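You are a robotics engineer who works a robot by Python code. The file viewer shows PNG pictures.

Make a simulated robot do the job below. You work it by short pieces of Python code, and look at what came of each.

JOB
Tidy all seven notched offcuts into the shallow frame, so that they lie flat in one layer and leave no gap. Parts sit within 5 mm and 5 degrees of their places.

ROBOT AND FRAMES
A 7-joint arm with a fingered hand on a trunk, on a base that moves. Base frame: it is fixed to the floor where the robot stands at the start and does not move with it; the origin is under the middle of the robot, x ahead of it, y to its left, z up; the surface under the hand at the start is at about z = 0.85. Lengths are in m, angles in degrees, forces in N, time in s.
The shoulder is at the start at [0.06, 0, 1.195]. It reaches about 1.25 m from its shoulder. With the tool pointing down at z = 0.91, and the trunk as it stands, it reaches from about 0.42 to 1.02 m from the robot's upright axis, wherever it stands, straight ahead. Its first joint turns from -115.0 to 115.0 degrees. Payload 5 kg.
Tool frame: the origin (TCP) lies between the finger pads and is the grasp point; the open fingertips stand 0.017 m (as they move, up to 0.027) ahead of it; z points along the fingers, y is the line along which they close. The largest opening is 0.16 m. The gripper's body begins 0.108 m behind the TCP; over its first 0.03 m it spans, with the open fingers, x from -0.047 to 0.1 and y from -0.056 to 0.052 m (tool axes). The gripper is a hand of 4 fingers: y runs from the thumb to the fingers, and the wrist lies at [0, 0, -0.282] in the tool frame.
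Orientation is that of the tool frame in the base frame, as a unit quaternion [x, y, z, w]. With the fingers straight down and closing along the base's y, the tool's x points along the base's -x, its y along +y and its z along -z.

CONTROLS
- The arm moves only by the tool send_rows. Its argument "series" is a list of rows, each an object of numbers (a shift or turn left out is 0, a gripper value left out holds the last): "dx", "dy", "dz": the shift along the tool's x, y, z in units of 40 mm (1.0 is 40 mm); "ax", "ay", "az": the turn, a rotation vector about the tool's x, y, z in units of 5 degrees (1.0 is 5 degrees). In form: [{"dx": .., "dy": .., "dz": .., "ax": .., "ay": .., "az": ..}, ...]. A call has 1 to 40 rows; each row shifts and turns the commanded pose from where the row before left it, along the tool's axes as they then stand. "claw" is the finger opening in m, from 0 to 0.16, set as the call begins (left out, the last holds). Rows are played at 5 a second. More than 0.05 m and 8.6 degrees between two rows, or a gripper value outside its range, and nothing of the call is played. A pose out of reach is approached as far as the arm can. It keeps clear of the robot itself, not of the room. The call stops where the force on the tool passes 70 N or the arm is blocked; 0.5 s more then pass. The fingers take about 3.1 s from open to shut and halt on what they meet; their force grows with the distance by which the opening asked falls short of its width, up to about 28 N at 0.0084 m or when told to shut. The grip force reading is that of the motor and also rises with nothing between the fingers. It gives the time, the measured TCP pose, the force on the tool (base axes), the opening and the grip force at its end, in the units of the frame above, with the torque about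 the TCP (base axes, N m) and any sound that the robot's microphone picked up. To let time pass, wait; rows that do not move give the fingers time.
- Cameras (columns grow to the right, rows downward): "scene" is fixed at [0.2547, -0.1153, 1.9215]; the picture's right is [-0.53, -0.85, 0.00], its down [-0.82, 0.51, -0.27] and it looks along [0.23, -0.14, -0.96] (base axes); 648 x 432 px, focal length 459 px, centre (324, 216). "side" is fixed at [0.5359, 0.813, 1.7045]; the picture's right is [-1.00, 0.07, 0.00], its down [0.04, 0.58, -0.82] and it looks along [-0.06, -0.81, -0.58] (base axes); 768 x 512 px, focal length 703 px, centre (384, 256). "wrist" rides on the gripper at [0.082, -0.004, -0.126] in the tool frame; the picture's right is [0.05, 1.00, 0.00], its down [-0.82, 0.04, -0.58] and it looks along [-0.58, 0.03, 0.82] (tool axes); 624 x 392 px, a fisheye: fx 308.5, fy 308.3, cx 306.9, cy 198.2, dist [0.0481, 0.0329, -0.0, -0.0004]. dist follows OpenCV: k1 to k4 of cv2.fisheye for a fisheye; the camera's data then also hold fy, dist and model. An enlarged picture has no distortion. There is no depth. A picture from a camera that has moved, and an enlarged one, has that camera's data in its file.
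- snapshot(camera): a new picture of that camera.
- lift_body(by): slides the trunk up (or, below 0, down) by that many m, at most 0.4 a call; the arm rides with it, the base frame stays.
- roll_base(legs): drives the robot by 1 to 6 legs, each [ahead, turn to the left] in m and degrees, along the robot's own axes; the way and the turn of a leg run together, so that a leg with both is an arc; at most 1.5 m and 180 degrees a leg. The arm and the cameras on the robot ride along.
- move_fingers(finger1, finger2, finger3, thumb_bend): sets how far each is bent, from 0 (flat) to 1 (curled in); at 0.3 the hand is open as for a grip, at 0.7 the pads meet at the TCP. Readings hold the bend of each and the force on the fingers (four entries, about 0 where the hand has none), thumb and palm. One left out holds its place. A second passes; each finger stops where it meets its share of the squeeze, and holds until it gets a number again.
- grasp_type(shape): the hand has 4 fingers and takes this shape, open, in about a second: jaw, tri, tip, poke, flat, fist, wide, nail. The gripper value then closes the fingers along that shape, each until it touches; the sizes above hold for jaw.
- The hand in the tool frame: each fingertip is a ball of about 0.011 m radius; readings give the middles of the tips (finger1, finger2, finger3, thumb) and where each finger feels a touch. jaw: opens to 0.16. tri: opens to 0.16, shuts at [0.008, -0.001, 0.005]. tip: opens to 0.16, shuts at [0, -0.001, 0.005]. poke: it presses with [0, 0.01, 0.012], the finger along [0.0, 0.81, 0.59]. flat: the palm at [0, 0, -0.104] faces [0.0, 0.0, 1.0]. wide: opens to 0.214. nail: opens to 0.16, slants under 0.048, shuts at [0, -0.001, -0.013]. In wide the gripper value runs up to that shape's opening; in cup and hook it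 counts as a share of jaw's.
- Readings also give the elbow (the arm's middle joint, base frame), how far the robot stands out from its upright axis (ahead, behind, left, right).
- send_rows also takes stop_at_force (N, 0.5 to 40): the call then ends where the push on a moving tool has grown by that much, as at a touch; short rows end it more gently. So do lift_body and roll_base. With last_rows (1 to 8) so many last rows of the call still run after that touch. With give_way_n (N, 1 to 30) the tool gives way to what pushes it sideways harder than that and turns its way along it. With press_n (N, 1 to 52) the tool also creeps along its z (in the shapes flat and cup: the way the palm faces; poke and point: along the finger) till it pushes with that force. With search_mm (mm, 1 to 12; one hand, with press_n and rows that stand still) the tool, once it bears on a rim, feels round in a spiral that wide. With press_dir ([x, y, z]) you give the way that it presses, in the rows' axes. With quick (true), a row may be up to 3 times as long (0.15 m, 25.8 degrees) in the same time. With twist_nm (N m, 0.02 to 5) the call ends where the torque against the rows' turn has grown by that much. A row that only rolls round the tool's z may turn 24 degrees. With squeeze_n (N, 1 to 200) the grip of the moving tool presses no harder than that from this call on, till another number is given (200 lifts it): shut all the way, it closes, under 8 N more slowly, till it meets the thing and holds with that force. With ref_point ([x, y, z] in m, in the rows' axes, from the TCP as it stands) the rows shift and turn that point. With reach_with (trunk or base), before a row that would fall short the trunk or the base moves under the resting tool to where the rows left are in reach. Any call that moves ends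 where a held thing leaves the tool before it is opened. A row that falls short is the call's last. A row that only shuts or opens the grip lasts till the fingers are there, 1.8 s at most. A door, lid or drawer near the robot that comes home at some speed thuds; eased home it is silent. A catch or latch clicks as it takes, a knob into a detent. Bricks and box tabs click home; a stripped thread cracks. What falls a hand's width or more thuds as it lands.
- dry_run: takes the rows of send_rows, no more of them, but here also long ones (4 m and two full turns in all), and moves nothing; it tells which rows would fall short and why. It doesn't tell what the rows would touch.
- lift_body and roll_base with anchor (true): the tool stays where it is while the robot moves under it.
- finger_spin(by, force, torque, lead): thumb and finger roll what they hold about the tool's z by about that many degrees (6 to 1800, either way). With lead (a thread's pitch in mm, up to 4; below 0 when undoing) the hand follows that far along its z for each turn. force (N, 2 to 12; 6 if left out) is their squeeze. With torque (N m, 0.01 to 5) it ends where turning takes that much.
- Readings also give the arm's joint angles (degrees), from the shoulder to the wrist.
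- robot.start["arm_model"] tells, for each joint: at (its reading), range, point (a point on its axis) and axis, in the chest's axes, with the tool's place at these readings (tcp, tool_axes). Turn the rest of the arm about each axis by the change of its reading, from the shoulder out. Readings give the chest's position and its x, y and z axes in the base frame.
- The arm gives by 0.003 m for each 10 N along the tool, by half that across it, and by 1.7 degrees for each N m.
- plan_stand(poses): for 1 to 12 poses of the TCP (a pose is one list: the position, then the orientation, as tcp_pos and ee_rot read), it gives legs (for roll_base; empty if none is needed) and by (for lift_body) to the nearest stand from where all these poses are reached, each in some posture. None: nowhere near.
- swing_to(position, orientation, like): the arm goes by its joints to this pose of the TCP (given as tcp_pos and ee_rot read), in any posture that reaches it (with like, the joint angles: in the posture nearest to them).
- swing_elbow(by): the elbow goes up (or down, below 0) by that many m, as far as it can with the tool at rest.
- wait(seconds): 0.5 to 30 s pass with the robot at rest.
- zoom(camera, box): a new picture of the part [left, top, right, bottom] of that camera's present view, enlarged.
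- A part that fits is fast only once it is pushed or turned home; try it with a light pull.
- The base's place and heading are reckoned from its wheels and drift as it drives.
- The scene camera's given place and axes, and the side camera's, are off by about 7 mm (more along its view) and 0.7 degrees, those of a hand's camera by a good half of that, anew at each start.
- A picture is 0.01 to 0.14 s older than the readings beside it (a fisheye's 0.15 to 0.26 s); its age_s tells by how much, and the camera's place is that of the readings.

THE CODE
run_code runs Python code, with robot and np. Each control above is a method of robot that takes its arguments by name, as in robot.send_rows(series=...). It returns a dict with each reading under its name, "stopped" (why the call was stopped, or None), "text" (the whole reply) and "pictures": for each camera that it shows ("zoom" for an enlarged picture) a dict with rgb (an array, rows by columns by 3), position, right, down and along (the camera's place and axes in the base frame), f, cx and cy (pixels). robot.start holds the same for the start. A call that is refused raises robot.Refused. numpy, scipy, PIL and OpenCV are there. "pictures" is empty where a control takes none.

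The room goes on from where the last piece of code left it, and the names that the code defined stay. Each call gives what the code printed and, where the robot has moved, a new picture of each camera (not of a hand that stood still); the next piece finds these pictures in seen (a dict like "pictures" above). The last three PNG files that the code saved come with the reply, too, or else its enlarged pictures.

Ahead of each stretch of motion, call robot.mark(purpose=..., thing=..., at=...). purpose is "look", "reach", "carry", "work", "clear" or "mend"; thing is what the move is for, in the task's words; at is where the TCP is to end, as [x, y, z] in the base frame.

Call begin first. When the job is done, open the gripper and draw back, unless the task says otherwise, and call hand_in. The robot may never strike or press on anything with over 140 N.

Request:
begin()

```text
The code runs in /workdir/runs/start0.
time: 0.0
tcp_pos: [0.3721, -0.5193, 1.1098]
ee_rot: [0.001, 1.0, -0.001, 0.0]
ft_force: [0.0, -0.4, 0.1]
ft_torque: [0.0, 0.01, 0.02]
grip_width: 0.1598
grip_force: 0.1
shape: jaw
bend: [0.3, 0.3, 0.3, 0.3]
finger forces: [0.0, 0.1, 0.0, 0.0, 0.1, 0.1]
fingertips: [[0.0299, 0.0902, 0.007], [0.0007, 0.09, 0.0079], [-0.0298, 0.0899, 0.0069], [-0.0007, -0.092, 0.0042]]
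joint angles: [84.8, 23.9, 32.3, 107.8, -15.9, 52.7, -135.1]
elbow: [0.1037, -0.2327, 1.6357]
trunk travel left (down, up): [-0.55, 0.44]
robot x, y, heading: [-0.0017, 0.0017, -0.0]
stands out: [0.44, 0.31, 0.35, 0.627]
chest position: [0.0001, -0.0005, 1.195]
chest axes: [[1.0, 0.0, 0.0], [0.0, 1.0, 0.0001], [0.0, -0.0001, 1.0]]
at 0 s; pictures: scene, wrist, side
```

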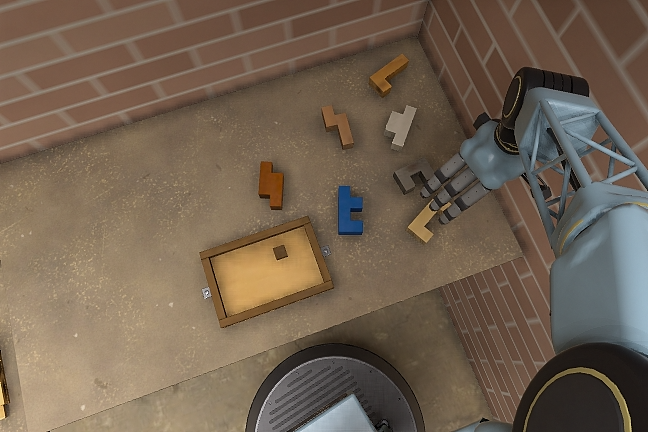

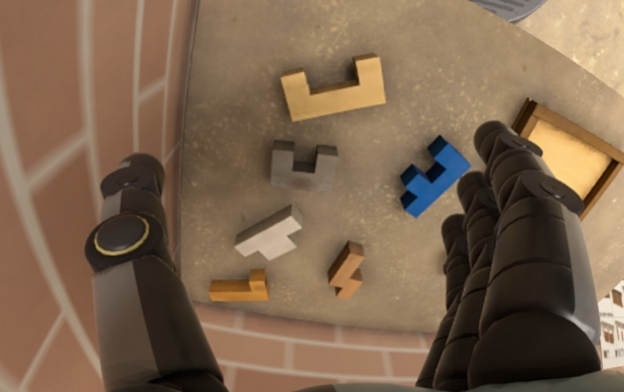

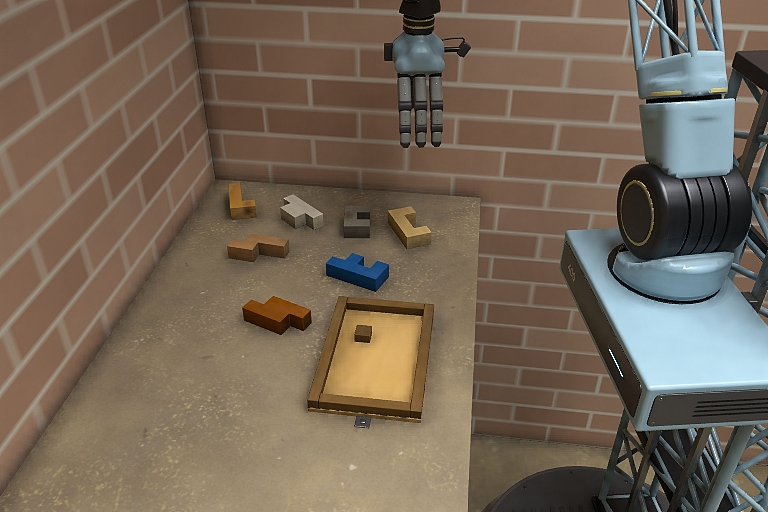

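```python
import numpy as np, cv2, pickle
from PIL import Image
print(robot.start.keys())
for k,v in robot.start['pictures'].items():
    print(k,{a:(b if a!='rgb' else b.shape) for a,b in v.items()})
print(robot.start['arm_model'])
Z={}
def zm(name,cam,box):
    r=robot.zoom(camera=cam,box=box)
    p=r['pictures']['zoom']; Z[name]=p
    Image.fromarray(p['rgb']).save(name+'.png')
    print(name,{a:(b if a!='rgb' else b.shape) for a,b in p.items()})
    return p
zm('sc_frame','scene',[190,205,340,335]);
zm('sc_p1','scene',[305,40,445,160]);
zm('sc_p2','scene',[325,150,465,255]);
```

```text
dict_keys(['stopped', 'text', 'time', 'tcp_pos', 'ee_rot', 'ft_force', 'ft_torque', 'grip_width', 'grip_force', 'shape', 'bend', 'finger forces', 'fingertips', 'joint angles', 'elbow', 'trunk travel left (down, up)', 'robot x, y, heading', 'stands out', 'chest position', 'chest axes', 'pictures', 'arm_model'])
scene {'position': array([ 0.2547, -0.1153,  1.9215]), 'right': array([-0.5251, -0.8511,  0.    ]), 'down': array([-0.8195,  0.5056, -0.2696]), 'along': array([ 0.2295, -0.1416, -0.963 ]), 'f': 459.0, 'cx': 324.0, 'cy': 216.0, 'age_s': 0.102, 'rgb': (432, 648, 3)}
wrist {'position': array([ 0.289 , -0.5253,  1.2333]), 'right': array([-0.0517,  0.9987, -0.    ]), 'down': array([0.8155, 0.0422, 0.5772]), 'along': array([ 0.5764,  0.0298, -0.8166]), 'f': 308.5, 'cx': 306.9, 'cy': 198.2, 'fy': 308.3, 'dist': array([ 0.0481,  0.0329, -0.    , -0.0004]), 'model': 'fisheye', 'age_s': 0.158, 'rgb': (392, 624, 3)}
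side {'position': array([0.5359, 0.813 , 1.7045]), 'right': array([-0.9973,  0.0731,  0.    ]), 'down': array([ 0.0423,  0.5775, -0.8153]), 'along': array([-0.0596, -0.8131, -0.579 ]), 'f': 703.4, 'cx': 384.0, 'cy': 256.0, 'age_s': 0.087, 'rgb': (512, 768, 3)}
{'at': [84.84, 23.93, 32.25, 107.79, -15.86, 52.66, -135.1], 'range': [[-112.0, 112.0], [-18.0, 155.0], [-147.0, 147.0], [2.0, 147.0], [-164.0, 164.0], [-115.0, 115.0], [-172.0, 172.0]], 'point': [[0.06, 0.0002, -0.0999], [0.06, 0.0002, 0.0001], [0.0654, -0.0603, 0.137], [0.1041, -0.2326, 0.4416], [0.1963, -0.3419, 0.3853], [0.3722, -0.5186, 0.1955], [0.3722, -0.5187, 0.1255]], 'axis': [[0.0, -0.0001, -1.0], [0.9959, 0.09, 0.0], [0.0365, -0.4038, 0.9141], [0.7984, 0.5619, 0.2164], [0.5612, -0.564, -0.6058], [0.7083, 0.7059, -0.0011], [-0.0001, -0.0014, -1.0]], 'slides': [False, False, False, False, False, False, False], 'tcp': [0.3721, -0.519, -0.0862], 'tool_axes': [[-1.0, 0.0, 0.0001], [0.0, 1.0, -0.0014], [-0.0001, -0.0014, -1.0]]}
sc_frame {'position': array([ 0.2547, -0.1153,  1.9215]), 'right': array([-0.5251, -0.8511,  0.    ]), 'down': array([-0.8195,  0.5056, -0.2696]), 'along': array([ 0.2295, -0.1416, -0.963 ]), 'f': 1525.4, 'cx': 520.1, 'cy': 36.6, 'age_s': 0.102, 'rgb': (432, 648, 3)}
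sc_p1 {'position': array([ 0.2547, -0.1153,  1.9215]), 'right': array([-0.5251, -0.8511,  0.    ]), 'down': array([-0.8195,  0.5056, -0.2696]), 'along': array([ 0.2295, -0.1416, -0.963 ]), 'f': 1652.5, 'cx': 140.4, 'cy': 633.6, 'age_s': 0.102, 'rgb': (432, 648, 3)}
sc_p2 {'position': array([ 0.2547, -0.1153,  1.9215]), 'right': array([-0.5251, -0.8511,  0.    ]), 'down': array([-0.8195,  0.5056, -0.2696]), 'along': array([ 0.2295, -0.1416, -0.963 ]), 'f': 1888.6, 'cx': 31.9, 'cy': 271.5, 'age_s': 0.102, 'rgb': (432, 648, 3)}
at 0 s; pictures: sc_frame.png, sc_p1.png, sc_p2.png
```

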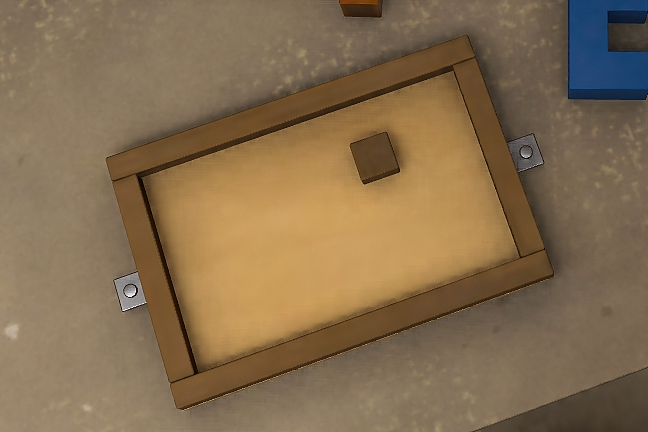

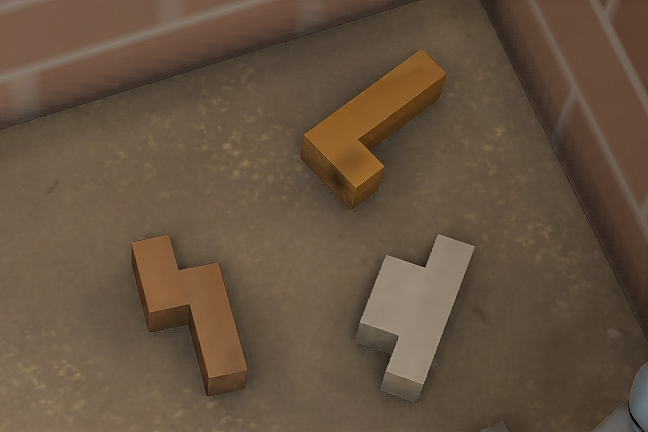

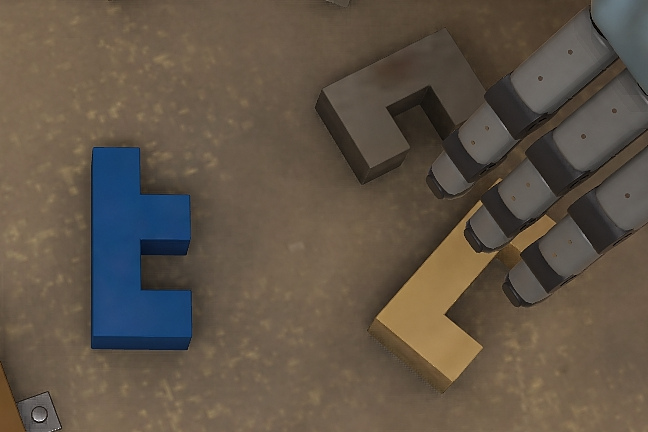

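```python
zm('sd_frame','side',[275,285,485,435]);
zm('sd_p1','side',[210,170,345,270]);
zm('sd_p2','side',[315,195,450,295]);
```

```text
sd_frame {'position': array([0.5359, 0.813 , 1.7045]), 'right': array([-0.9973,  0.0731,  0.    ]), 'down': array([ 0.0423,  0.5775, -0.8153]), 'along': array([-0.0596, -0.8131, -0.579 ]), 'f': 2400.8, 'cx': 397.7, 'cy': -99.0, 'age_s': 0.087, 'rgb': (512, 768, 3)}
sd_p1 {'position': array([0.5359, 0.813 , 1.7045]), 'right': array([-0.9973,  0.0731,  0.    ]), 'down': array([ 0.0423,  0.5775, -0.8153]), 'along': array([-0.0596, -0.8131, -0.579 ]), 'f': 3601.2, 'cx': 929.3, 'cy': 440.3, 'age_s': 0.087, 'rgb': (512, 768, 3)}
sd_p2 {'position': array([0.5359, 0.813 , 1.7045]), 'right': array([-0.9973,  0.0731,  0.    ]), 'down': array([ 0.0423,  0.5775, -0.8153]), 'along': array([-0.0596, -0.8131, -0.579 ]), 'f': 3601.2, 'cx': 391.7, 'cy': 312.3, 'age_s': 0.087, 'rgb': (512, 768, 3)}
at 0 s; pictures: sd_frame.png, sd_p1.png, sd_p2.png
```

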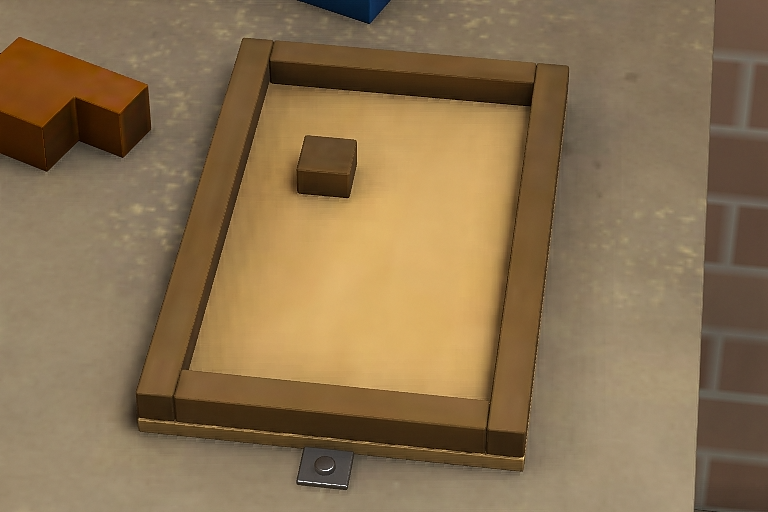

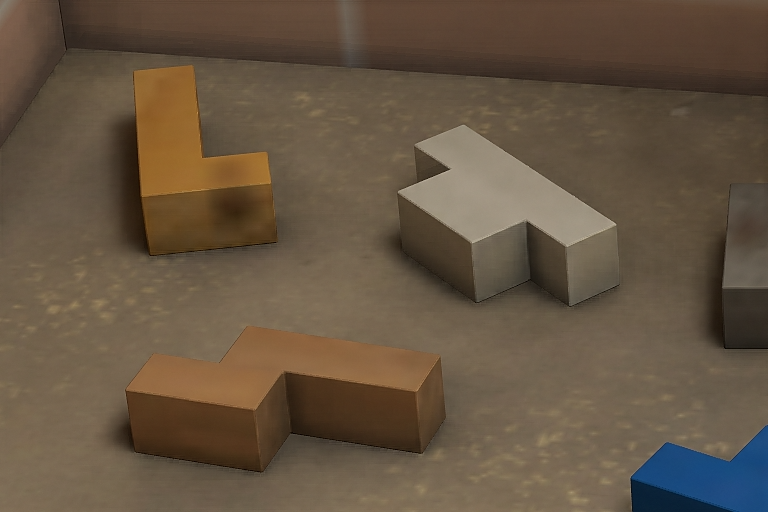

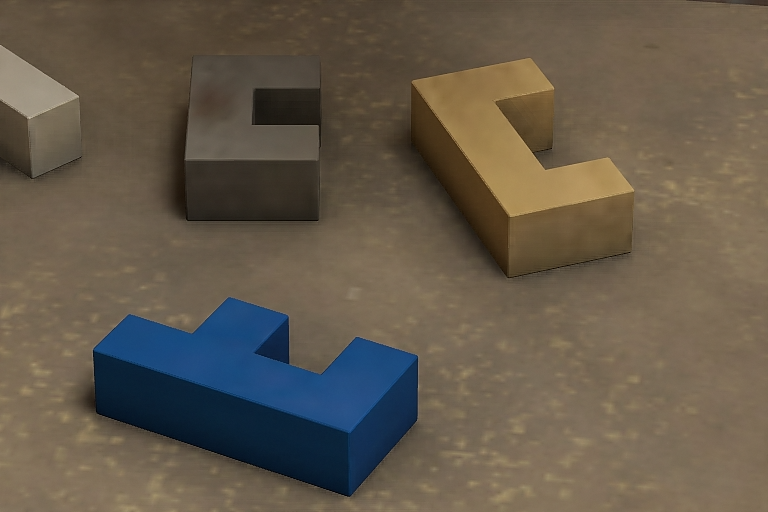

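```python
zm('sc_red','scene',[225,150,333,222]);
zm('sd_red','side',[215,275,343,360]);
zm('wr_all','wrist',[180,30,500,320]);
```

```text
sc_red {'position': array([ 0.2547, -0.1153,  1.9215]), 'right': array([-0.5251, -0.8511,  0.    ]), 'down': array([-0.8195,  0.5056, -0.2696]), 'along': array([ 0.2295, -0.1416, -0.963 ]), 'f': 2754.2, 'cx': 594.0, 'cy': 396.0, 'age_s': 0.102, 'rgb': (432, 648, 3)}
sd_red {'position': array([0.5359, 0.813 , 1.7045]), 'right': array([-0.9973,  0.0731,  0.    ]), 'down': array([ 0.0423,  0.5775, -0.8153]), 'along': array([-0.0596, -0.8131, -0.579 ]), 'f': 4220.1, 'cx': 1014.0, 'cy': -113.0, 'age_s': 0.087, 'rgb': (512, 768, 3)}
wr_all {'position': array([ 0.289 , -0.5253,  1.2333]), 'right': array([-0.0517,  0.9987, -0.    ]), 'down': array([0.8155, 0.0422, 0.5772]), 'along': array([ 0.5764,  0.0298, -0.8166]), 'f': 502.8, 'cx': 237.0, 'cy': 363.6, 'age_s': 0.158, 'rgb': (624, 624, 3)}
at 0 s; pictures: sc_red.png, sd_red.png, wr_all.png
```

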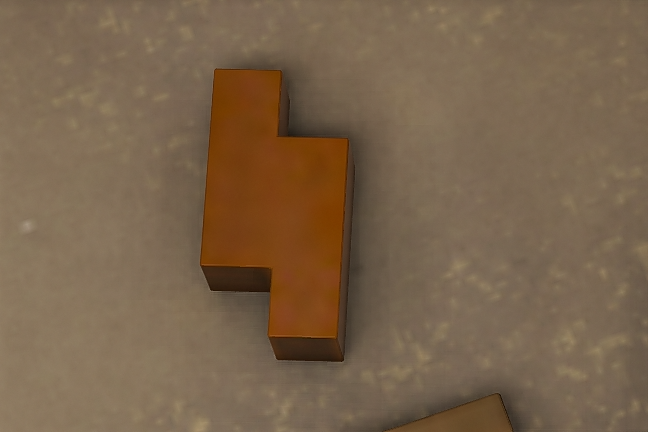

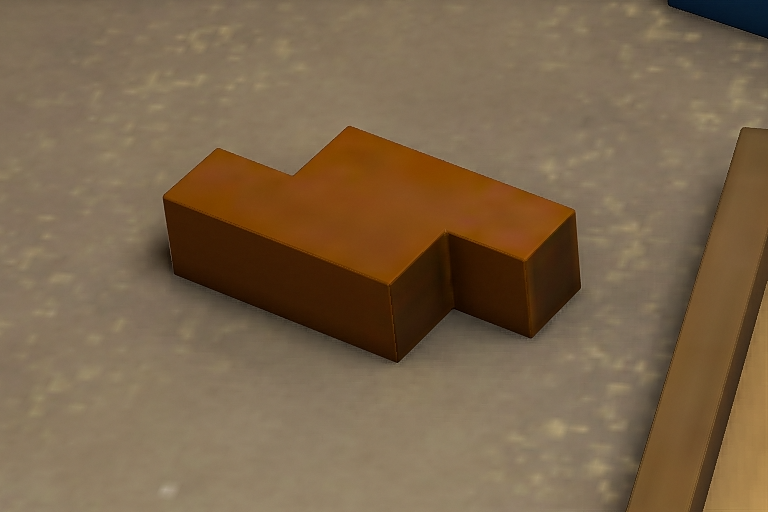

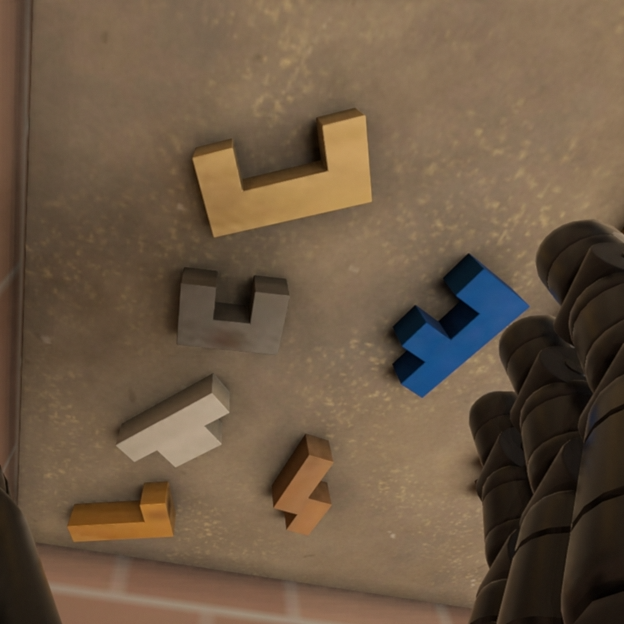

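```python
def ray(p,u,v):
    d=p['right']*(u-p['cx'])/p['f']+p['down']*(v-p['cy'])/p['f']+p['along']
    return p['position'],d/np.linalg.norm(d)
def onz(p,u,v,z):
    o,d=ray(p,u,v); return o+d*(z-o[2])/d[2]
def tri(obs):
    A=np.zeros((3,3));b=np.zeros(3)
    for p,u,v in obs:
        o,d=ray(p,u,v);M=np.eye(3)-np.outer(d,d);A+=M;b+=M@o
    X=np.linalg.solve(A,b)
    return X,[np.linalg.norm(np.cross(X-ray(p,u,v)[0],ray(p,u,v)[1])) for p,u,v in obs]
np.set_printoptions(precision=4,suppress=True,linewidth=160)
C={
'orange':('sc_p1',[(422,49),(446,73),(359,140),(384,166),(356,187),(305,134)],'sd_p1',[(134,70),(192,65),(202,157),(267,152),(271,182),(142,197)]),
'peach':('sc_p1',[(132,241),(169,235),(178,269),(219,263),(246,371),(208,377),(189,304),(148,312)],'sd_p1',[(126,390),(153,353),(220,362),(247,325),(441,355),(416,391),(286,371),(256,409)]),
'white':('sc_p1',[(438,234),(474,245),(420,383),(384,371),(397,336),(361,323),(386,255),(426,266)],'sd_p1',[(415,145),(464,124),(617,224),(567,247),(527,220),(473,243),(398,192),(450,169)]),
'blue':('sc_p2',[(93,147),(139,147),(140,194),(190,195),(190,240),(140,239),(140,290),(192,291),(191,337),(91,335)],'sd_p2',[(94,350),(129,314),(192,332),(230,297),(289,315),(255,353),(322,374),(357,337),(418,355),(349,433)]),
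'red':('sc_red',[(215,69),(281,70),(278,137),(349,139),(337,338),(269,336),(271,267),(201,265)],'sd_red',[(163,197),(217,148),(292,176),(349,126),(575,209),(526,261),(447,231),(389,285)]),
'frame_out':('sc_frame',[(106,158),(468,35),(553,274),(178,407)],'sd_frame',[(137,394),(243,39),(569,66),(526,433)]),
'frame_in':('sc_frame',[(136,174),(453,65),(520,257),(193,375)],'sd_frame',[(175,397),(271,62),(533,84),(490,401)]),
'block':('sc_frame',[(350,142),(386,131),(398,167),(362,179)],'sd_frame',[(297,169),(305,135),(357,139),(351,173)]),
}
for k,(a,pa,b,pb) in C.items():
    print(k)
    X=[]
    for q,r in zip(pa,pb):
        x,e=tri([(Z[a],*q),(Z[b],*r)]);X.append(x);print('  ',x,np.array(e)*1000)
    X=np.array(X);print('  len',np.linalg.norm(X-np.roll(X,-1,0),axis=1)*1000)
```

```text
orange
   [ 0.791  -0.6875  0.8625] [10.4639 10.4639]
   [ 0.7646 -0.6911  0.8623] [10.2012 10.2012]
   [ 0.7518 -0.6051  0.8627] [10.496 10.496]
   [ 0.7237 -0.6084  0.8627] [9.6994 9.6994]
   [ 0.7198 -0.5814  0.8631] [9.6393 9.6393]
   [ 0.7763 -0.5745  0.8617] [9.7374 9.7374]
  len [ 26.665   86.9069  28.3502  27.2594  56.9188 113.98  ]
peach
   [ 0.7672 -0.4208  0.8633] [9.1194 9.1194]
   [ 0.758  -0.4459  0.8638] [9.921 9.921]
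   [ 0.7303 -0.4365  0.8648] [8.9891 8.9891]
   [ 0.7206 -0.4645  0.8638] [10.0461 10.0461]
   [ 0.6389 -0.4352  0.865 ] [9.2902 9.2902]
   [ 0.6486 -0.4102  0.8648] [8.8401 8.8401]
   [ 0.7029 -0.4287  0.8646] [8.7346 8.7346]
   [ 0.7127 -0.4006  0.8654] [8.936 8.936]
  len [26.733  29.2197 29.6135 86.7983 26.8278 57.3393 29.7341 58.1748]
white
   [ 0.6573 -0.6105  0.8627] [9.3449 9.3449]
   [ 0.636  -0.6269  0.8635] [8.9822 8.9822]
   [ 0.5666 -0.5328  0.8656] [8.3545 8.3545]
   [ 0.588  -0.5171  0.8643] [8.7293 8.7293]
   [ 0.6055 -0.5398  0.8647] [8.9621 8.9621]
   [ 0.6283 -0.5247  0.863 ] [9.5333 9.5333]
   [ 0.663  -0.5693  0.8631] [9.4218 9.4218]
   [ 0.6409 -0.5889  0.8624] [9.227 9.227]
  len [ 26.9839 116.9568  26.5576  28.5988  27.3741  56.5502  29.5657  27.1324]
blue
   [ 0.5612 -0.3438  0.8649] [8.419 8.419]
   [ 0.5469 -0.367   0.8652] [8.5418 8.5418]
   [ 0.5219 -0.3516  0.8661] [8.7118 8.7118]
   [ 0.506  -0.3766  0.8649] [8.5479 8.5479]
   [ 0.4828 -0.3614  0.8656] [8.6537 8.6537]
   [ 0.498  -0.3367  0.8657] [8.0635 8.0635]
   [ 0.4722 -0.32    0.8663] [8.3405 8.3405]
   [ 0.4564 -0.3458  0.8648] [8.6626 8.6626]
   [ 0.4334 -0.33    0.8663] [8.5876 8.5876]
   [ 0.4642 -0.2816  0.8662] [8.147 8.147]
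  len [ 27.2436  29.4236  29.5931  27.7793  29.0346  30.76    30.2054  27.9665  57.4257 115.2921]
red
   [ 0.717  -0.2129  0.8652] [8.913 8.913]
   [ 0.7022 -0.2359  0.8654] [8.9037 8.9037]
   [ 0.6775 -0.2202  0.8654] [9.1406 9.1406]
   [ 0.6614 -0.2446  0.8651] [8.9532 8.9532]
   [ 0.5896 -0.1974  0.8663] [8.6377 8.6377]
   [ 0.6045 -0.1746  0.8657] [8.3329 8.3329]
   [ 0.6291 -0.1897  0.8663] [8.2223 8.2223]
   [ 0.6453 -0.1661  0.8656] [8.619 8.619]
  len [27.3369 29.2739 29.2299 85.9173 27.3014 28.8192 28.6525 85.6386]
frame_out
   [0.5932 0.023  0.8613] [7.8421 7.8421]
   [ 0.5374 -0.2421  0.8592] [8.5931 8.5931]
   [ 0.3584 -0.2031  0.8619] [8.3583 8.3583]
   [0.4144 0.0602 0.8623] [7.1292 7.1292]
  len [270.9292 183.1796 269.2152 182.6415]
frame_in
   [0.5762 0.0121 0.8463] [7.8262 7.8262]
   [ 0.523  -0.2211  0.8592] [7.8093 7.8093]
   [ 0.3802 -0.1898  0.8613] [8.1229 8.1229]
   [0.4283 0.0411 0.8638] [7.9713 7.9713]
  len [239.5224 146.2184 235.9381 151.7981]
block
   [ 0.5123 -0.1297  0.8611] [7.5833 7.5833]
   [ 0.5064 -0.1556  0.8615] [8.2704 8.2704]
   [ 0.4792 -0.1497  0.8623] [8.0766 8.0766]
   [ 0.4845 -0.1236  0.8621] [7.4246 7.4246]
  len [26.5612 27.8598 26.5767 28.5078]
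at 0 s; pictures: none, as the robot has not moved
```

```python
lib = r'''
import numpy as np, cv2
from scipy.spatial.transform import Rotation as Rot
from scipy.optimize import least_squares
from scipy.ndimage import map_coordinates, gaussian_filter
from PIL import Image
def rot2(a): return np.array([[np.cos(a),-np.sin(a)],[np.sin(a),np.cos(a)]])
def outline(cells):
    E={}
    S=set(cells)
    for (i,j) in cells:
        if (i,j-1) not in S: E[(i,j)]=(i+1,j)
        if (i+1,j) not in S: E[(i+1,j)]=(i+1,j+1)
        if (i,j+1) not in S: E[(i+1,j+1)]=(i,j+1)
        if (i-1,j) not in S: E[(i,j+1)]=(i,j)
    s=min(E);P=[s];q=E[s]
    while q!=s: P.append(q);q=E[q]
    P=np.array(P,float);keep=[]
    for k in range(len(P)):
        a=P[k]-P[k-1];b=P[(k+1)%len(P)]-P[k]
        if abs(a[0]*b[1]-a[1]*b[0])>0: keep.append(k)
    P=P[keep];N=[]
    for k in range(len(P)):
        a=P[k]-P[k-1];b=P[(k+1)%len(P)]-P[k];a/=np.linalg.norm(a);b/=np.linalg.norm(b)
        N.append(np.array([-a[1],a[0]])+np.array([-b[1],b[0]]))
    return P,np.array(N)   # CCW corners, inward offsets
def campose(p,corr):
    R=np.stack([p['right'],p['down'],p['along']],1)
    U,_,Vt=np.linalg.svd(R);R=U@Vt
    return p['position']+R@corr[:3], R@Rot.from_rotvec(corr[3:6]).as_matrix()
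def proj(p,corr,X):
    o,R=campose(p,corr);Y=(np.atleast_2d(X)-o)@R
    if p.get('model')=='fisheye':
        r=np.hypot(Y[:,0],Y[:,1]);th=np.arctan2(r,Y[:,2]);k=p['dist']
        td=th*(1+k[0]*th**2+k[1]*th**4+k[2]*th**6+k[3]*th**8);s=td/np.maximum(r,1e-9)
        return np.stack([p['f']*Y[:,0]*s+p['cx'],p['fy']*Y[:,1]*s+p['cy']],1)
    return np.stack([p['f']*Y[:,0]/Y[:,2]+p['cx'],p['f']*Y[:,1]/Y[:,2]+p['cy']],1)
def backz(p,corr,uv,z):
    o,R=campose(p,corr);uv=np.atleast_2d(np.array(uv,float))
    d=np.stack([(uv[:,0]-p['cx'])/p['f'],(uv[:,1]-p['cy'])/p['f'],np.ones(len(uv))],1)@R.T
    return o+d*((z-o[2])/d[:,2])[:,None]
'''
open('lib.py','w').write(lib);exec(lib)
C['tan']=(None,None,'sd_p2',[(411,81),(531,58),(554,88),(496,100),(546,169),(610,157),(634,191),(510,217)])
C['grey']=(None,None,'sd_p2',[(192,56),(321,56),(321,88),(253,88),(252,125),(319,125),(319,160),(185,159)])
base={'orange':[(0,0),(1,0),(2,0),(3,0),(0,1)],'peach':[(0,0),(1,0),(2,0),(2,1),(3,1)],'white':[(0,0),(1,0),(2,0),(3,0),(1,1),(2,1)],
'blue':[(0,0),(1,0),(2,0),(3,0),(0,1),(2,1)],'red':[(0,0),(1,0),(2,0),(1,1),(2,1),(3,1)],'tan':[(0,0),(1,0),(2,0),(3,0),(0,1),(3,1)],'grey':[(0,0),(1,0),(2,0),(0,1),(2,1)]}
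cells={};pose0={};cidx={}
for k,cl in base.items():
    X=backz(Z[C[k][2]],np.zeros(6),C[k][3],0.866)[:,:2]
    best=None
    for mir in (0,1):
        w=max(c[0] for c in cl)
        cc=[(w-i,j) for i,j in cl] if mir else cl
        P,N=outline(cc);Q=P*0.029+N*0.001;n=len(Q)
        for d in (1,-1):
            for s in range(n):
                idx=[(s+d*i)%n for i in range(n)]
                A=Q[idx]-Q[idx].mean(0);B=X-X.mean(0)
                a=np.arctan2((A[:,0]*B[:,1]-A[:,1]*B[:,0]).sum(),(A*B).sum())
                e=np.sqrt(((A@rot2(a).T-B)**2).sum(1).mean())
                if best is None or e<best[0]-1e-6: best=(e,cc,idx,a,X.mean(0)-rot2(a)@Q.mean(0))
    cells[k]=best[1];cidx[k]=best[2];pose0[k]=np.r_[best[4],best[3]]
    print(k,best[0]*1000,best[1],best[4],np.degrees(best[3]))
```

```text
orange 0.9568554682899008 [(3, 0), (2, 0), (1, 0), (0, 0), (3, 1)] [ 0.8014 -0.6914] 97.92304352895363
peach 1.1057671992347733 [(0, 0), (1, 0), (2, 0), (2, 1), (3, 1)] [ 0.6475 -0.4413] -18.954919299275684
white 0.8715313087932205 [(0, 0), (1, 0), (2, 0), (3, 0), (1, 1), (2, 1)] [ 0.5737 -0.5381] -52.734142931133675
blue 0.9148707842205118 [(3, 0), (2, 0), (1, 0), (0, 0), (3, 1), (1, 1)] [ 0.5697 -0.3476] 147.7967202604567
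red 0.9311581050997995 [(0, 0), (1, 0), (2, 0), (1, 1), (2, 1), (3, 1)] [ 0.7262 -0.2174] 146.84110172492723
tan 0.8952482024662352 [(0, 0), (1, 0), (2, 0), (3, 0), (0, 1), (3, 1)] [ 0.4281 -0.5404] 106.34649762862139
grey 0.7286827412484188 [(0, 0), (1, 0), (2, 0), (0, 1), (2, 1)] [ 0.5238 -0.5693] 86.00314641593035
at 0 s; pictures: none, as the robot has not moved
```

```python
def rotcells(cl,r):
    out=list(cl)
    for _ in range(r): out=[(-j-1,i) for i,j in out]
    return out
def solve(blocked,flip=False):
    pl={}
    for k,cl in cells.items():
        pl[k]=[]
        for m in ((0,1) if flip else (0,)):
          seen_=set()
          for r in range(4):
            cc=rotcells([(-i-1,j) for i,j in cl] if m else cl,r)
            for a in range(-5,13):
                for b in range(-5,10):
                    s=frozenset((i+a,j+b) for i,j in cc)
                    if all(0<=i<8 and 0<=j<5 for i,j in s) and blocked not in s and s not in seen_:
                        seen_.add(s);pl[k].append((s,r,a,b,m))
    sols=[]
    def rec(occ,left,cur):
        if not left: sols.append(dict(cur));return
        f=next((i,j) for i in range(8) for j in range(5) if (i,j) not in occ)
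        for k in left:
            for t in pl[k]:
                if f in t[0] and not (t[0]&occ): rec(occ|t[0],[x for x in left if x!=k],cur+[(k,t)])
    rec(frozenset([blocked]),list(cells),[])
    return sols
sols=solve((2,1));print(len(sols))
for s in sols:
    g=[['#']*8 for _ in range(5)]
    for k,t in s.items():
        for i,j in t[0]: g[j][i]=k[0].upper()
    print('\n'.join(' '.join(r) for r in g[::-1]));print({k:t[1:] for k,t in s.items()})
def center(k):
    P,N=outline(cells[k]);q=(P.min(0)+P.max(0))/2*0.029
    return np.r_[pose0[k][:2]+rot2(pose0[k][2])@q,0.86]
V=[]
def zoomat(cam,X,w,store=True):
    p=robot.start['pictures'][cam];u,v=proj(p,np.zeros(6),X)[0]
    H,W=p['rgb'].shape[:2];h=w*H/W
    l=min(max(u-w/2,0),W-w);t=min(max(v-h/2,0),H-h)
    q=robot.zoom(camera=cam,box=[int(l),int(t),int(l+w),int(t+h)])['pictures']['zoom'];q['cam']=cam
    return q
for k in cells:
    for cam,w in (('scene',108),('side',128),('wrist',150)):
        if cam=='wrist' and k=='red': continue
        q=zoomat(cam,center(k),w);q['objs']=[k];V.append(q)
for cam,w in (('scene',108),('side',128)):
    for X in ([0.56,0.0,0.86],[0.43,0.03,0.86],[0.52,-0.2,0.86],[0.39,-0.18,0.86]):
        q=zoomat(cam,X,w);q['objs']=['frame','block'];V.append(q)
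print(len(V))
Image.fromarray(V[-1]['rgb']).save('a.png');Image.fromarray(V[-2]['rgb']).save('b.png');Image.fromarray(V[-6]['rgb']).save('c.png')
```

```text
0
28
at 0 s; pictures: a.png, b.png, c.png
```

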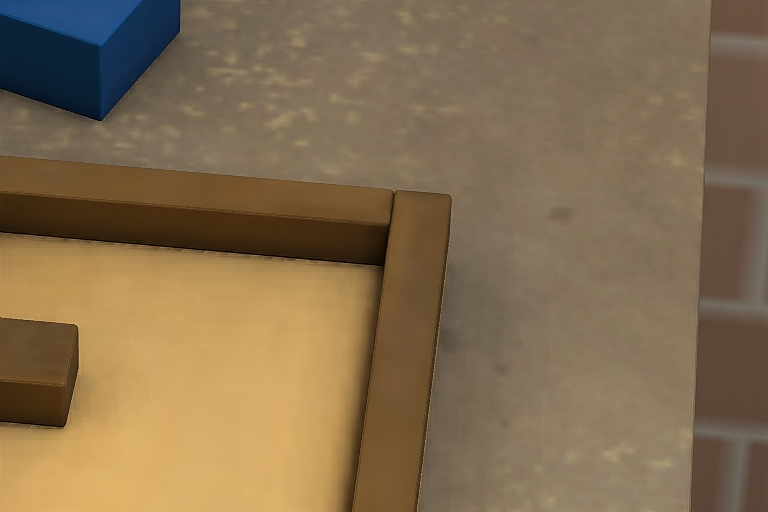

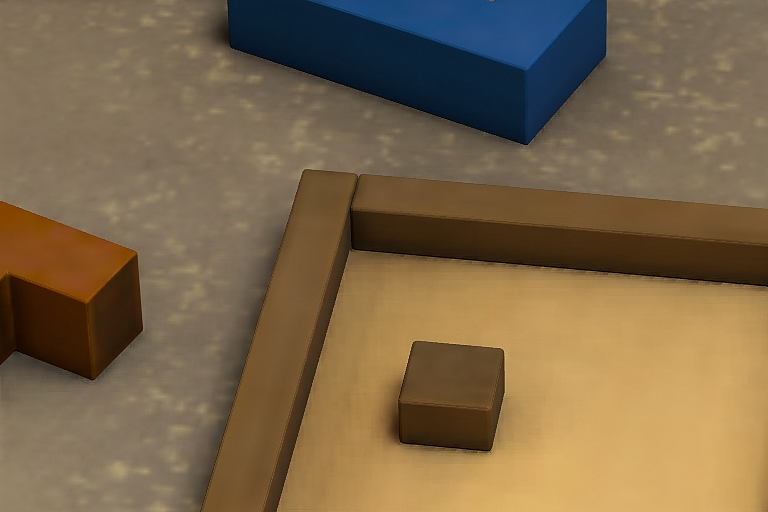

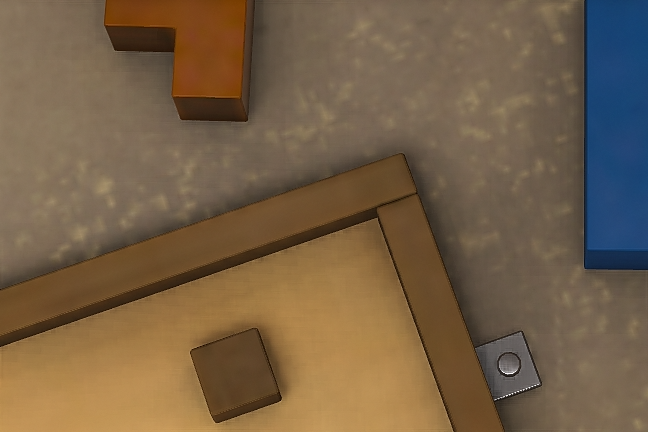

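```python
def show(s):
    g=[['#']*8 for _ in range(5)]
    for k,t in s.items():
        for i,j in t[0]: g[j][i]=k[0].upper()
    print('\n'.join(' '.join(r) for r in g[::-1]));print({k:t[1:] for k,t in s.items()})
for k,cl in cells.items():
    print(k);print('\n'.join(''.join('X' if (i,j) in cl else '.' for i in range(4)) for j in (1,0)))
for b in [(i,j) for i in range(4) for j in range(5)]:
    print(b,len(solve(b)),end='; ')
sols=solve((2,1),True)
u=[]
for s in sols:
    key=tuple(s[k][0] for k in cells)
    if key not in [x[0] for x in u]: u.append((key,s))
print(len(u))
for _,s in u: show(s)
```

```text
orange
...X
XXXX
peach
..XX
XXX.
white
.XX.
XXXX
blue
.X.X
XXXX
red
.XXX
XXX.
tan
X..X
XXXX
grey
X.X.
XXX.
(0, 0) 4; (0, 1) 0; (0, 2) 0; (0, 3) 1; (0, 4) 2; (1, 0) 2; (1, 1) 0; (1, 2) 0; (1, 3) 0; (1, 4) 0; (2, 0) 0; (2, 1) 0; (2, 2) 0; (2, 3) 0; (2, 4) 0; (3, 0) 0; (3, 1) 0; (3, 2) 0; (3, 3) 0; (3, 4) 0; 1
P G G G B B B B
P G T G B T B W
P P T T T T W W
O P # R R R W W
O O O O R R R W
{'orange': (0, 4, 0, 1), 'peach': (3, 0, 5, 0), 'grey': (2, 4, 5, 0), 'tan': (0, 2, 2, 0), 'red': (0, 7, 0, 1), 'blue': (2, 8, 5, 0), 'white': (1, 8, 0, 0)}
at 0 s; pictures: none, as the robot has not moved
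```

```python
SOL=u[0][1]
lib2=r'''
def T_xyz(x,y,z,a):
    T=np.eye(4);T[:2,:2]=rot2(a);T[:3,3]=[x,y,z];return T
def ap(T,X): return np.atleast_2d(X)@T[:3,:3].T+T[:3,3]
def prism_edges(Q,z0,z1,inner=False):
    # returns list of (A,B,n1,n2,convex)
    E=[];n=len(Q)
    nr=[]
    for k in range(n):
        d=Q[(k+1)%n]-Q[k];d=d/np.linalg.norm(d);nr.append(np.array([d[1],-d[0],0])*(-1 if inner else 1))
    up=np.array([0,0,1.])
    for k in range(n):
        a,b=Q[k],Q[(k+1)%n]
        E.append((np.r_[a,z1],np.r_[b,z1],up,nr[k],True,'top'))
        E.append((np.r_[a,z0],np.r_[b,z0],-up,nr[k],True,'bot'))
        cv=(np.cross(nr[k-1],nr[k])[2]>0)!=inner
        E.append((np.r_[a,z0],np.r_[a,z1],nr[k-1],nr[k],cv,'ver'))
    return E
def piece_boxes(cl,c,g,h):
    B=[];S=set(cl)
    for i,j in cl:
        B.append((np.array([i*c+(0 if (i-1,j) in S else g),j*c+g,0]),np.array([(i+1)*c-(0 if (i+1,j) in S else g),(j+1)*c-g,h])))
        B.append((np.array([i*c+g,j*c+(0 if (i,j-1) in S else g),0]),np.array([(i+1)*c-g,(j+1)*c-(0 if (i,j+1) in S else g),h])))
    return B
def rect(a,b,cx=0,cy=0): return np.array([[-a,-b],[a,-b],[a,b],[-a,b]])/2+[cx,cy]
def occluded(o,X,objs,eps=0.0012):
    occ=np.zeros(len(X),bool)
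    for ob in objs.values():
        Ti=np.linalg.inv(ob['T']);ol=ap(Ti,o)[0];Xl=ap(Ti,X);d=ol-Xl;L=np.linalg.norm(d,axis=1);d=d/L[:,None]
        d[np.abs(d)<1e-9]=1e-9
        for lo,hi in ob['boxes']:
            t1=(lo-Xl)/d;t2=(hi-Xl)/d
            tn=np.minimum(t1,t2).max(1);tf=np.maximum(t1,t2).min(1)
            occ|=(tf>np.maximum(tn,0)+1e-5)&(tf>eps)&(tn<L)
    return occ
def measure(p,corr,objs,names,rng_mm,step=0.003,margin=0.003,thr=2.0,mask=None,kinds=('top','bot','ver')):
    if 'sm' not in p: p['sm']=np.stack([gaussian_filter(np.sqrt(p['rgb'][...,c].astype(float))*16,1.0) for c in range(3)])
    im=p['sm'];H,W=im.shape[1:];o,R=campose(p,corr);M=[]
    for nm in names:
        ob=objs[nm];T=ob['T']
        for ei,(A,B,n1,n2,cv,kind) in enumerate(ob['edges']):
            if kind not in kinds: continue
            Aw,Bw=ap(T,np.array([A,B]));v=o-(Aw+Bw)/2;dist=np.linalg.norm(v);v/=dist
            f1=(T[:3,:3]@n1)@v;f2=(T[:3,:3]@n2)@v
            if (cv and max(f1,f2)<0.02) or (not cv and min(f1,f2)<0.1): continue
            thin=min([f for f in (f1,f2) if f>0])
            if kind=='bot' and thin<0.12: continue
            L=np.linalg.norm(B-A)
            if L<2*margin+0.001: continue
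            ts=np.linspace(margin/L,1-margin/L,max(2,int((L-2*margin)/step)+1))
            X=Aw+ts[:,None]*(Bw-Aw)
            if (((X-o)@R)[:,2]<0.02).any(): continue
            ok=~occluded(o,X,objs)
            uv=proj(p,corr,X);d=proj(p,corr,X+(Bw-Aw)/L*1e-3)-uv;dl=np.linalg.norm(d,axis=1);d/=dl[:,None]
            sc=p['f']/dist/1000
            if dl.mean()<0.3*sc: continue
            nn=np.stack([-d[:,1],d[:,0]],1)
            r=max(rng_mm*sc,2.0);s=np.arange(-r-1,r+1.01,0.5)
            ok&=(uv[:,0]>r+4)&(uv[:,0]<W-r-4)&(uv[:,1]>r+4)&(uv[:,1]<H-r-4)
            if mask is not None: ok&=~mask(o,X)
            for i in np.where(ok)[0]:
                tt=np.linspace(-1,1,5)*max(1.0*sc*dl[i]/sc,1.5)
                P=uv[i]+s[:,None,None]*nn[i]+tt[None,:,None]*d[i]-0.5
                pr=np.stack([map_coordinates(im[c],[P[...,1],P[...,0]],order=1,mode='nearest').mean(1) for c in range(3)],1)
                g=np.linalg.norm(pr[2:]-pr[:-2],axis=1);ss=s[1:-1]
                k=np.argmax(g*(1-0.3*(ss/r)**2))
                while 0<k<len(g)-1 and max(g[k-1],g[k+1])>g[k]: k+=1 if g[k+1]>g[k-1] else -1
                if k==0 or k==len(g)-1 or g[k]<thr: continue
                off=ss[k]+0.25*(g[k-1]-g[k+1])/(g[k-1]-2*g[k]+g[k+1]-1e-9)
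                M.append((nm,ei,ts[i],uv[i]+off*nn[i],nn[i],sc,g[k]))
    return M
def pack(M):
    D={}
    for nm in set(m[0] for m in M):
        mm=[m for m in M if m[0]==nm]
        D[nm]=dict(ei=np.array([m[1] for m in mm]),t=np.array([m[2] for m in mm]),uv=np.array([m[3] for m in mm]),n=np.array([m[4] for m in mm]),sc=np.array([m[5] for m in mm]),g=np.array([m[6] for m in mm]))
    return D
def resid(p,corr,objs,D):
    out=[np.zeros(0)]
    for nm in sorted(D):
        d=D[nm];ob=objs[nm]
        if 'A' not in ob: ob['A']=np.array([e[0] for e in ob['edges']]);ob['B']=np.array([e[1] for e in ob['edges']])
        X=ap(ob['T'],ob['A'][d['ei']]*(1-d['t'][:,None])+ob['B'][d['ei']]*d['t'][:,None])
        out.append(((proj(p,corr,X)-d['uv'])*d['n']).sum(1)/d['sc'])
    return np.concatenate(out)
def overlay(p,corr,objs,names=None,D=None,scale=1):
    im=cv2.resize(p['rgb'],None,fx=scale,fy=scale,interpolation=cv2.INTER_CUBIC).copy();o,R=campose(p,corr)
    for nm in (names or objs):
        ob=objs[nm]
        for A,B,n1,n2,cv,kind in ob['edges']:
            ts=np.linspace(0,1,max(2,int(np.linalg.norm(B-A)/0.002)));X=ap(ob['T'],A+ts[:,None]*(B-A))
            X=X[~occluded(o,X,objs)&(((X-o)@R)[:,2]>0.02)]
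            if len(X)==0: continue
            for q in proj(p,corr,X):
                x,y=int(q[0]*scale),int(q[1]*scale)
                if 0<=x<im.shape[1] and 0<=y<im.shape[0]: im[y,x]=(0,255,0)
    if D:
        for d in D.values():
            for q in d['uv']: im[int(q[1]*scale),int(q[0]*scale)]=(255,0,255)
    return im
'''
open('lib2.py','w').write(lib2);exec(lib2)
OUT={k:outline(cl) for k,cl in cells.items()}
def mkpiece(k,T,G):
    P,N=OUT[k]
    return dict(T=T,edges=prism_edges(P*G['c']+N*G['g'],0,G['h']),boxes=piece_boxes(cells[k],G['c'],G['g'],G['h']))
def mkframe(G):
    T=T_xyz(G['fx'],G['fy'],G['zt'],G['fa']);L,W,w=G['L'],G['W'],G['w'];z0=G['fl'];z1=G['fl']+G['fh']
    E=prism_edges(rect(L,W),z0,z1,True)+prism_edges(rect(L+2*w,W+2*w),0,z1)
    E=[e for i,e in enumerate(E) if not(i>=12 and e[5]=='bot')]
    bx=[(np.array([-L/2-w,-W/2-w,0]),np.array([-L/2,W/2+w,z1])),(np.array([L/2,-W/2-w,0]),np.array([L/2+w,W/2+w,z1])),(np.array([-L/2-w,-W/2-w,0]),np.array([L/2+w,-W/2,z1])),(np.array([-L/2-w,W/2,0]),np.array([L/2+w,W/2+w,z1]))]
    Q=rect(G['bs'],G['bs'],G['bx'],G['by'])
    return {'frame':dict(T=T,edges=E,boxes=bx),'block':dict(T=T,edges=prism_edges(Q,z0,z0+G['bh']),boxes=[(np.r_[Q[0],z0],np.r_[Q[2],z0+G['bh']])])}
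G=dict(c=0.029,g=0.001,h=0.026,zt=0.84,fx=0.477,fy=-0.089,fa=np.radians(77.5),L=0.236,W=0.149,w=0.017,fl=0.006,fh=0.016,bs=0.027,bx=-0.0435,by=-0.029,bh=0.016)
for k in cells: G[k+'_x'],G[k+'_y'],G[k+'_a']=pose0[k]
for cam in ('scene','side','wrist'):
    for i in range(6): G[cam+str(i)]=0.
def cc(G,cam): return np.array([G[cam+str(i)] for i in range(6)])
def build0(G):
    ob=mkframe(G)
    for k in cells: ob[k]=mkpiece(k,T_xyz(G[k+'_x'],G[k+'_y'],G['zt'],G[k+'_a']),G)
    return ob
# manual corner bundle
obs=[]
for k in cells:
    a,pa,b,pb=C[k]
    for nm,pp,cam in ((a,pa,'scene'),(b,pb,'side')):
        if nm: obs+= [(Z[nm],cam,k,cidx[k][i],1,q) for i,q in enumerate(pp)]
def nearest(k,nm,cam,q,top):
    P,N=OUT[k];Q=P*G['c']+N*G['g'];X=ap(T_xyz(*pose0[k][:2],0.84,pose0[k][2]),np.c_[Q,np.full(len(Q),0.026*top)])
    return int(np.argmin(np.linalg.norm(proj(Z[nm],np.zeros(6),X)-q,axis=1)))
for k,nm,qs in (('orange','sd_p1',[(149,255),(277,242)]),('white','sd_p1',[(477,302),(570,305),(620,284)]),('peach','sd_p1',[(134,452),(262,471),(421,453)]),('red','sd_red',[(174,274),(398,362),(531,338),(581,288)])):
    obs+=[(Z[nm],'side',k,nearest(k,nm,'side',np.array(q),0),0,q) for q in qs]
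wr={'tan':([(214,237),(193,157),(233,148),(244,190),(327,169),(320,126),(366,116),(373,202)]),'grey':[(177,344),(180,285),(216,287),(214,320),(251,323),(253,292),(289,294),(279,353)]}
for k,pp in wr.items():
    order=[0,1,2,3,4,5,6,7]
    obs+=[(Z['wr_all'],'wrist',k,cidx[k][i],1,q) for i,q in enumerate(pp)]
def prior(G):
    r=[]
    for cam,s in (('scene',1),('side',1),('wrist',0.55)):
        r+=list(cc(G,cam)/(s*np.array([0.004,0.004,0.007,0.007,0.007,0.007])))
    return np.array(r)
def fit(G,keys,fun,**kw):
    def f(x):
        g=dict(G);g.update(zip(keys,x*1e-3));return fun(g)
    r=least_squares(f,np.array([G[k] for k in keys])*1e3,**kw)
    g=dict(G);g.update(zip(keys,r.x*1e-3));return g,r
def f0(g):
    r=[]
    for p,cam,k,i,top,q in obs:
        P,N=OUT[k];X=ap(T_xyz(g[k+'_x'],g[k+'_y'],g['zt'],g[k+'_a']),np.r_[P[i]*g['c']+N[i]*g['g'],g['h']*top])
        r+=list((proj(p,cc(g,cam),X)[0]-q)/1.0)
    T=T_xyz(g['fx'],g['fy'],g['zt'],g['fa'])
    for nm,Q,z in (('frame_out',rect(g['L']+2*g['w'],g['W']+2*g['w']),g['fl']+g['fh']),('block',rect(g['bs'],g['bs'],g['bx'],g['by']),g['fl']+g['bh'])):
        a,pa,b,pb=C[nm];X=ap(T,np.c_[Q[[1,0,3,2]],np.full(4,z)])
        r+=list((proj(Z[a],cc(g,'scene'),X)-pa).ravel()/1.5)+list((proj(Z[b],cc(g,'side'),X)-pb).ravel()/1.5)
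    return np.r_[r,prior(g)]
keys=[k for k in G if k not in('w','fl')]
G1,r=fit(G,keys,f0,loss='soft_l1')
print(np.sqrt((r.fun**2).mean()));print({k:round(v,4) for k,v in G1.items()})
```

```text
0.7601772682671485
{'c': np.float64(0.029), 'g': np.float64(0.0007), 'h': np.float64(0.0307), 'zt': np.float64(0.8481), 'fx': np.float64(0.4811), 'fy': np.float64(-0.091), 'fa': np.float64(1.3639), 'L': np.float64(0.2343), 'W': np.float64(0.1474), 'w': 0.017, 'fl': 0.006, 'fh': np.float64(0.0191), 'bs': np.float64(0.0273), 'bx': np.float64(-0.0438), 'by': np.float64(-0.0292), 'bh': np.float64(0.0198), 'orange_x': np.float64(0.7956), 'orange_y': np.float64(-0.6842), 'orange_a': np.float64(1.7048), 'peach_x': np.float64(0.6428), 'peach_y': np.float64(-0.4348), 'peach_a': np.float64(-0.3304), 'white_x': np.float64(0.5697), 'white_y': np.float64(-0.5318), 'white_a': np.float64(-0.9233), 'blue_x': np.float64(0.567), 'blue_y': np.float64(-0.3422), 'blue_a': np.float64(2.5783), 'red_x': np.float64(0.7218), 'red_y': np.float64(-0.2122), 'red_a': np.float64(2.5634), 'tan_x': np.float64(0.4264), 'tan_y': np.float64(-0.535), 'tan_a': np.float64(1.8536), 'grey_x': np.float64(0.5215), 'grey_y': np.float64(-0.5634), 'grey_a': np.float64(1.5083), 'scene0': np.float64(-0.0009), 'scene1': np.float64(-0.0006), 'scene2': np.float64(-0.0045), 'scene3': np.float64(0.0134), 'scene4': np.float64(-0.0045), 'scene5': np.float64(-0.0019), 'side0': np.float64(-0.0015), 'side1': np.float64(-0.0005), 'side2': np.float64(0.0028), 'side3': np.float64(0.0049), 'side4': np.float64(0.0029), 'side5': np.float64(-0.0018), 'wrist0': np.float64(0.0002), 'wrist1': np.float64(-0.0008), 'wrist2': np.float64(-0.0001), 'wrist3': np.float64(0.0005), 'wrist4': np.float64(0.0012), 'wrist5': np.float64(-0.0014)}
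at 0 s; pictures: none, as the robot has not moved
```

```python
G=G1
keys=[k for k in G]
for rng in (2.5,1.5,1.0):
    objs=build0(G)
    for q in V: q['D']=pack(measure(q,cc(G,q['cam']),objs,q['objs'],rng))
    def f1(g):
        ob=build0(g)
        return np.r_[np.concatenate([resid(q,cc(g,q['cam']),ob,q['D']) for q in V])/0.6,prior(g)]
    G,r=fit(G,keys,f1,loss='soft_l1',f_scale=0.5,max_nfev=12)
    print(len(r.fun),np.median(np.abs(r.fun))*0.6)
def pg(G): print(', '.join('%s=%.2f'%(k,v*1000) for k,v in G.items()))
pg(G)
objs=build0(G)
def sheet(ims,name,ncol=3,w=520):
    ims=[cv2.resize(i,(w,int(w*i.shape[0]/i.shape[1])),interpolation=cv2.INTER_AREA) for i in ims]
    h=max(i.shape[0] for i in ims);nr=-(-len(ims)//ncol);S=np.zeros((nr*h,ncol*w,3),np.uint8)
    for n,i in enumerate(ims): S[(n//ncol)*h:(n//ncol)*h+i.shape[0],(n%ncol)*w:(n%ncol+1)*w]=i
    Image.fromarray(S).save(name)
ov=lambda q:overlay(q,cc(G,q['cam']),objs,D=q['D'])
sheet([ov(V[i]) for i in (0,1,2,9,10,11)],'a.png',3,600)
sheet([ov(V[i]) for i in (20,22,24,26)],'b.png',2,768)
```

```text
5287 0.13982881260239027
5287 0.13086974746603652
5374 0.1268809337715729
c=28.87, g=0.66, h=30.95, zt=850.77, fx=479.42, fy=-89.50, fa=1363.27, L=232.35, W=145.84, w=17.73, fl=10.01, fh=16.17, bs=28.06, bx=-43.90, by=-29.15, bh=15.66, orange_x=792.05, orange_y=-681.01, orange_a=1705.42, peach_x=639.97, peach_y=-432.87, peach_a=-327.23, white_x=567.34, white_y=-529.70, white_a=-924.39, blue_x=564.87, blue_y=-340.25, blue_a=2580.47, red_x=719.00, red_y=-211.00, red_a=2562.64, tan_x=424.70, tan_y=-533.16, tan_a=1854.47, grey_x=518.88, grey_y=-561.38, grey_a=1501.36, scene0=-4.96, scene1=0.92, scene2=-2.82, scene3=13.53, scene4=-1.33, scene5=-1.39, side0=-1.74, side1=-0.10, side2=5.92, side3=6.39, side4=4.39, side5=-2.47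, wrist0=-0.34, wrist1=-0.37, wrist2=-0.86, wrist3=2.97, wrist4=8.32, wrist5=-0.84
at 0 s; pictures: a.png, b.png
```

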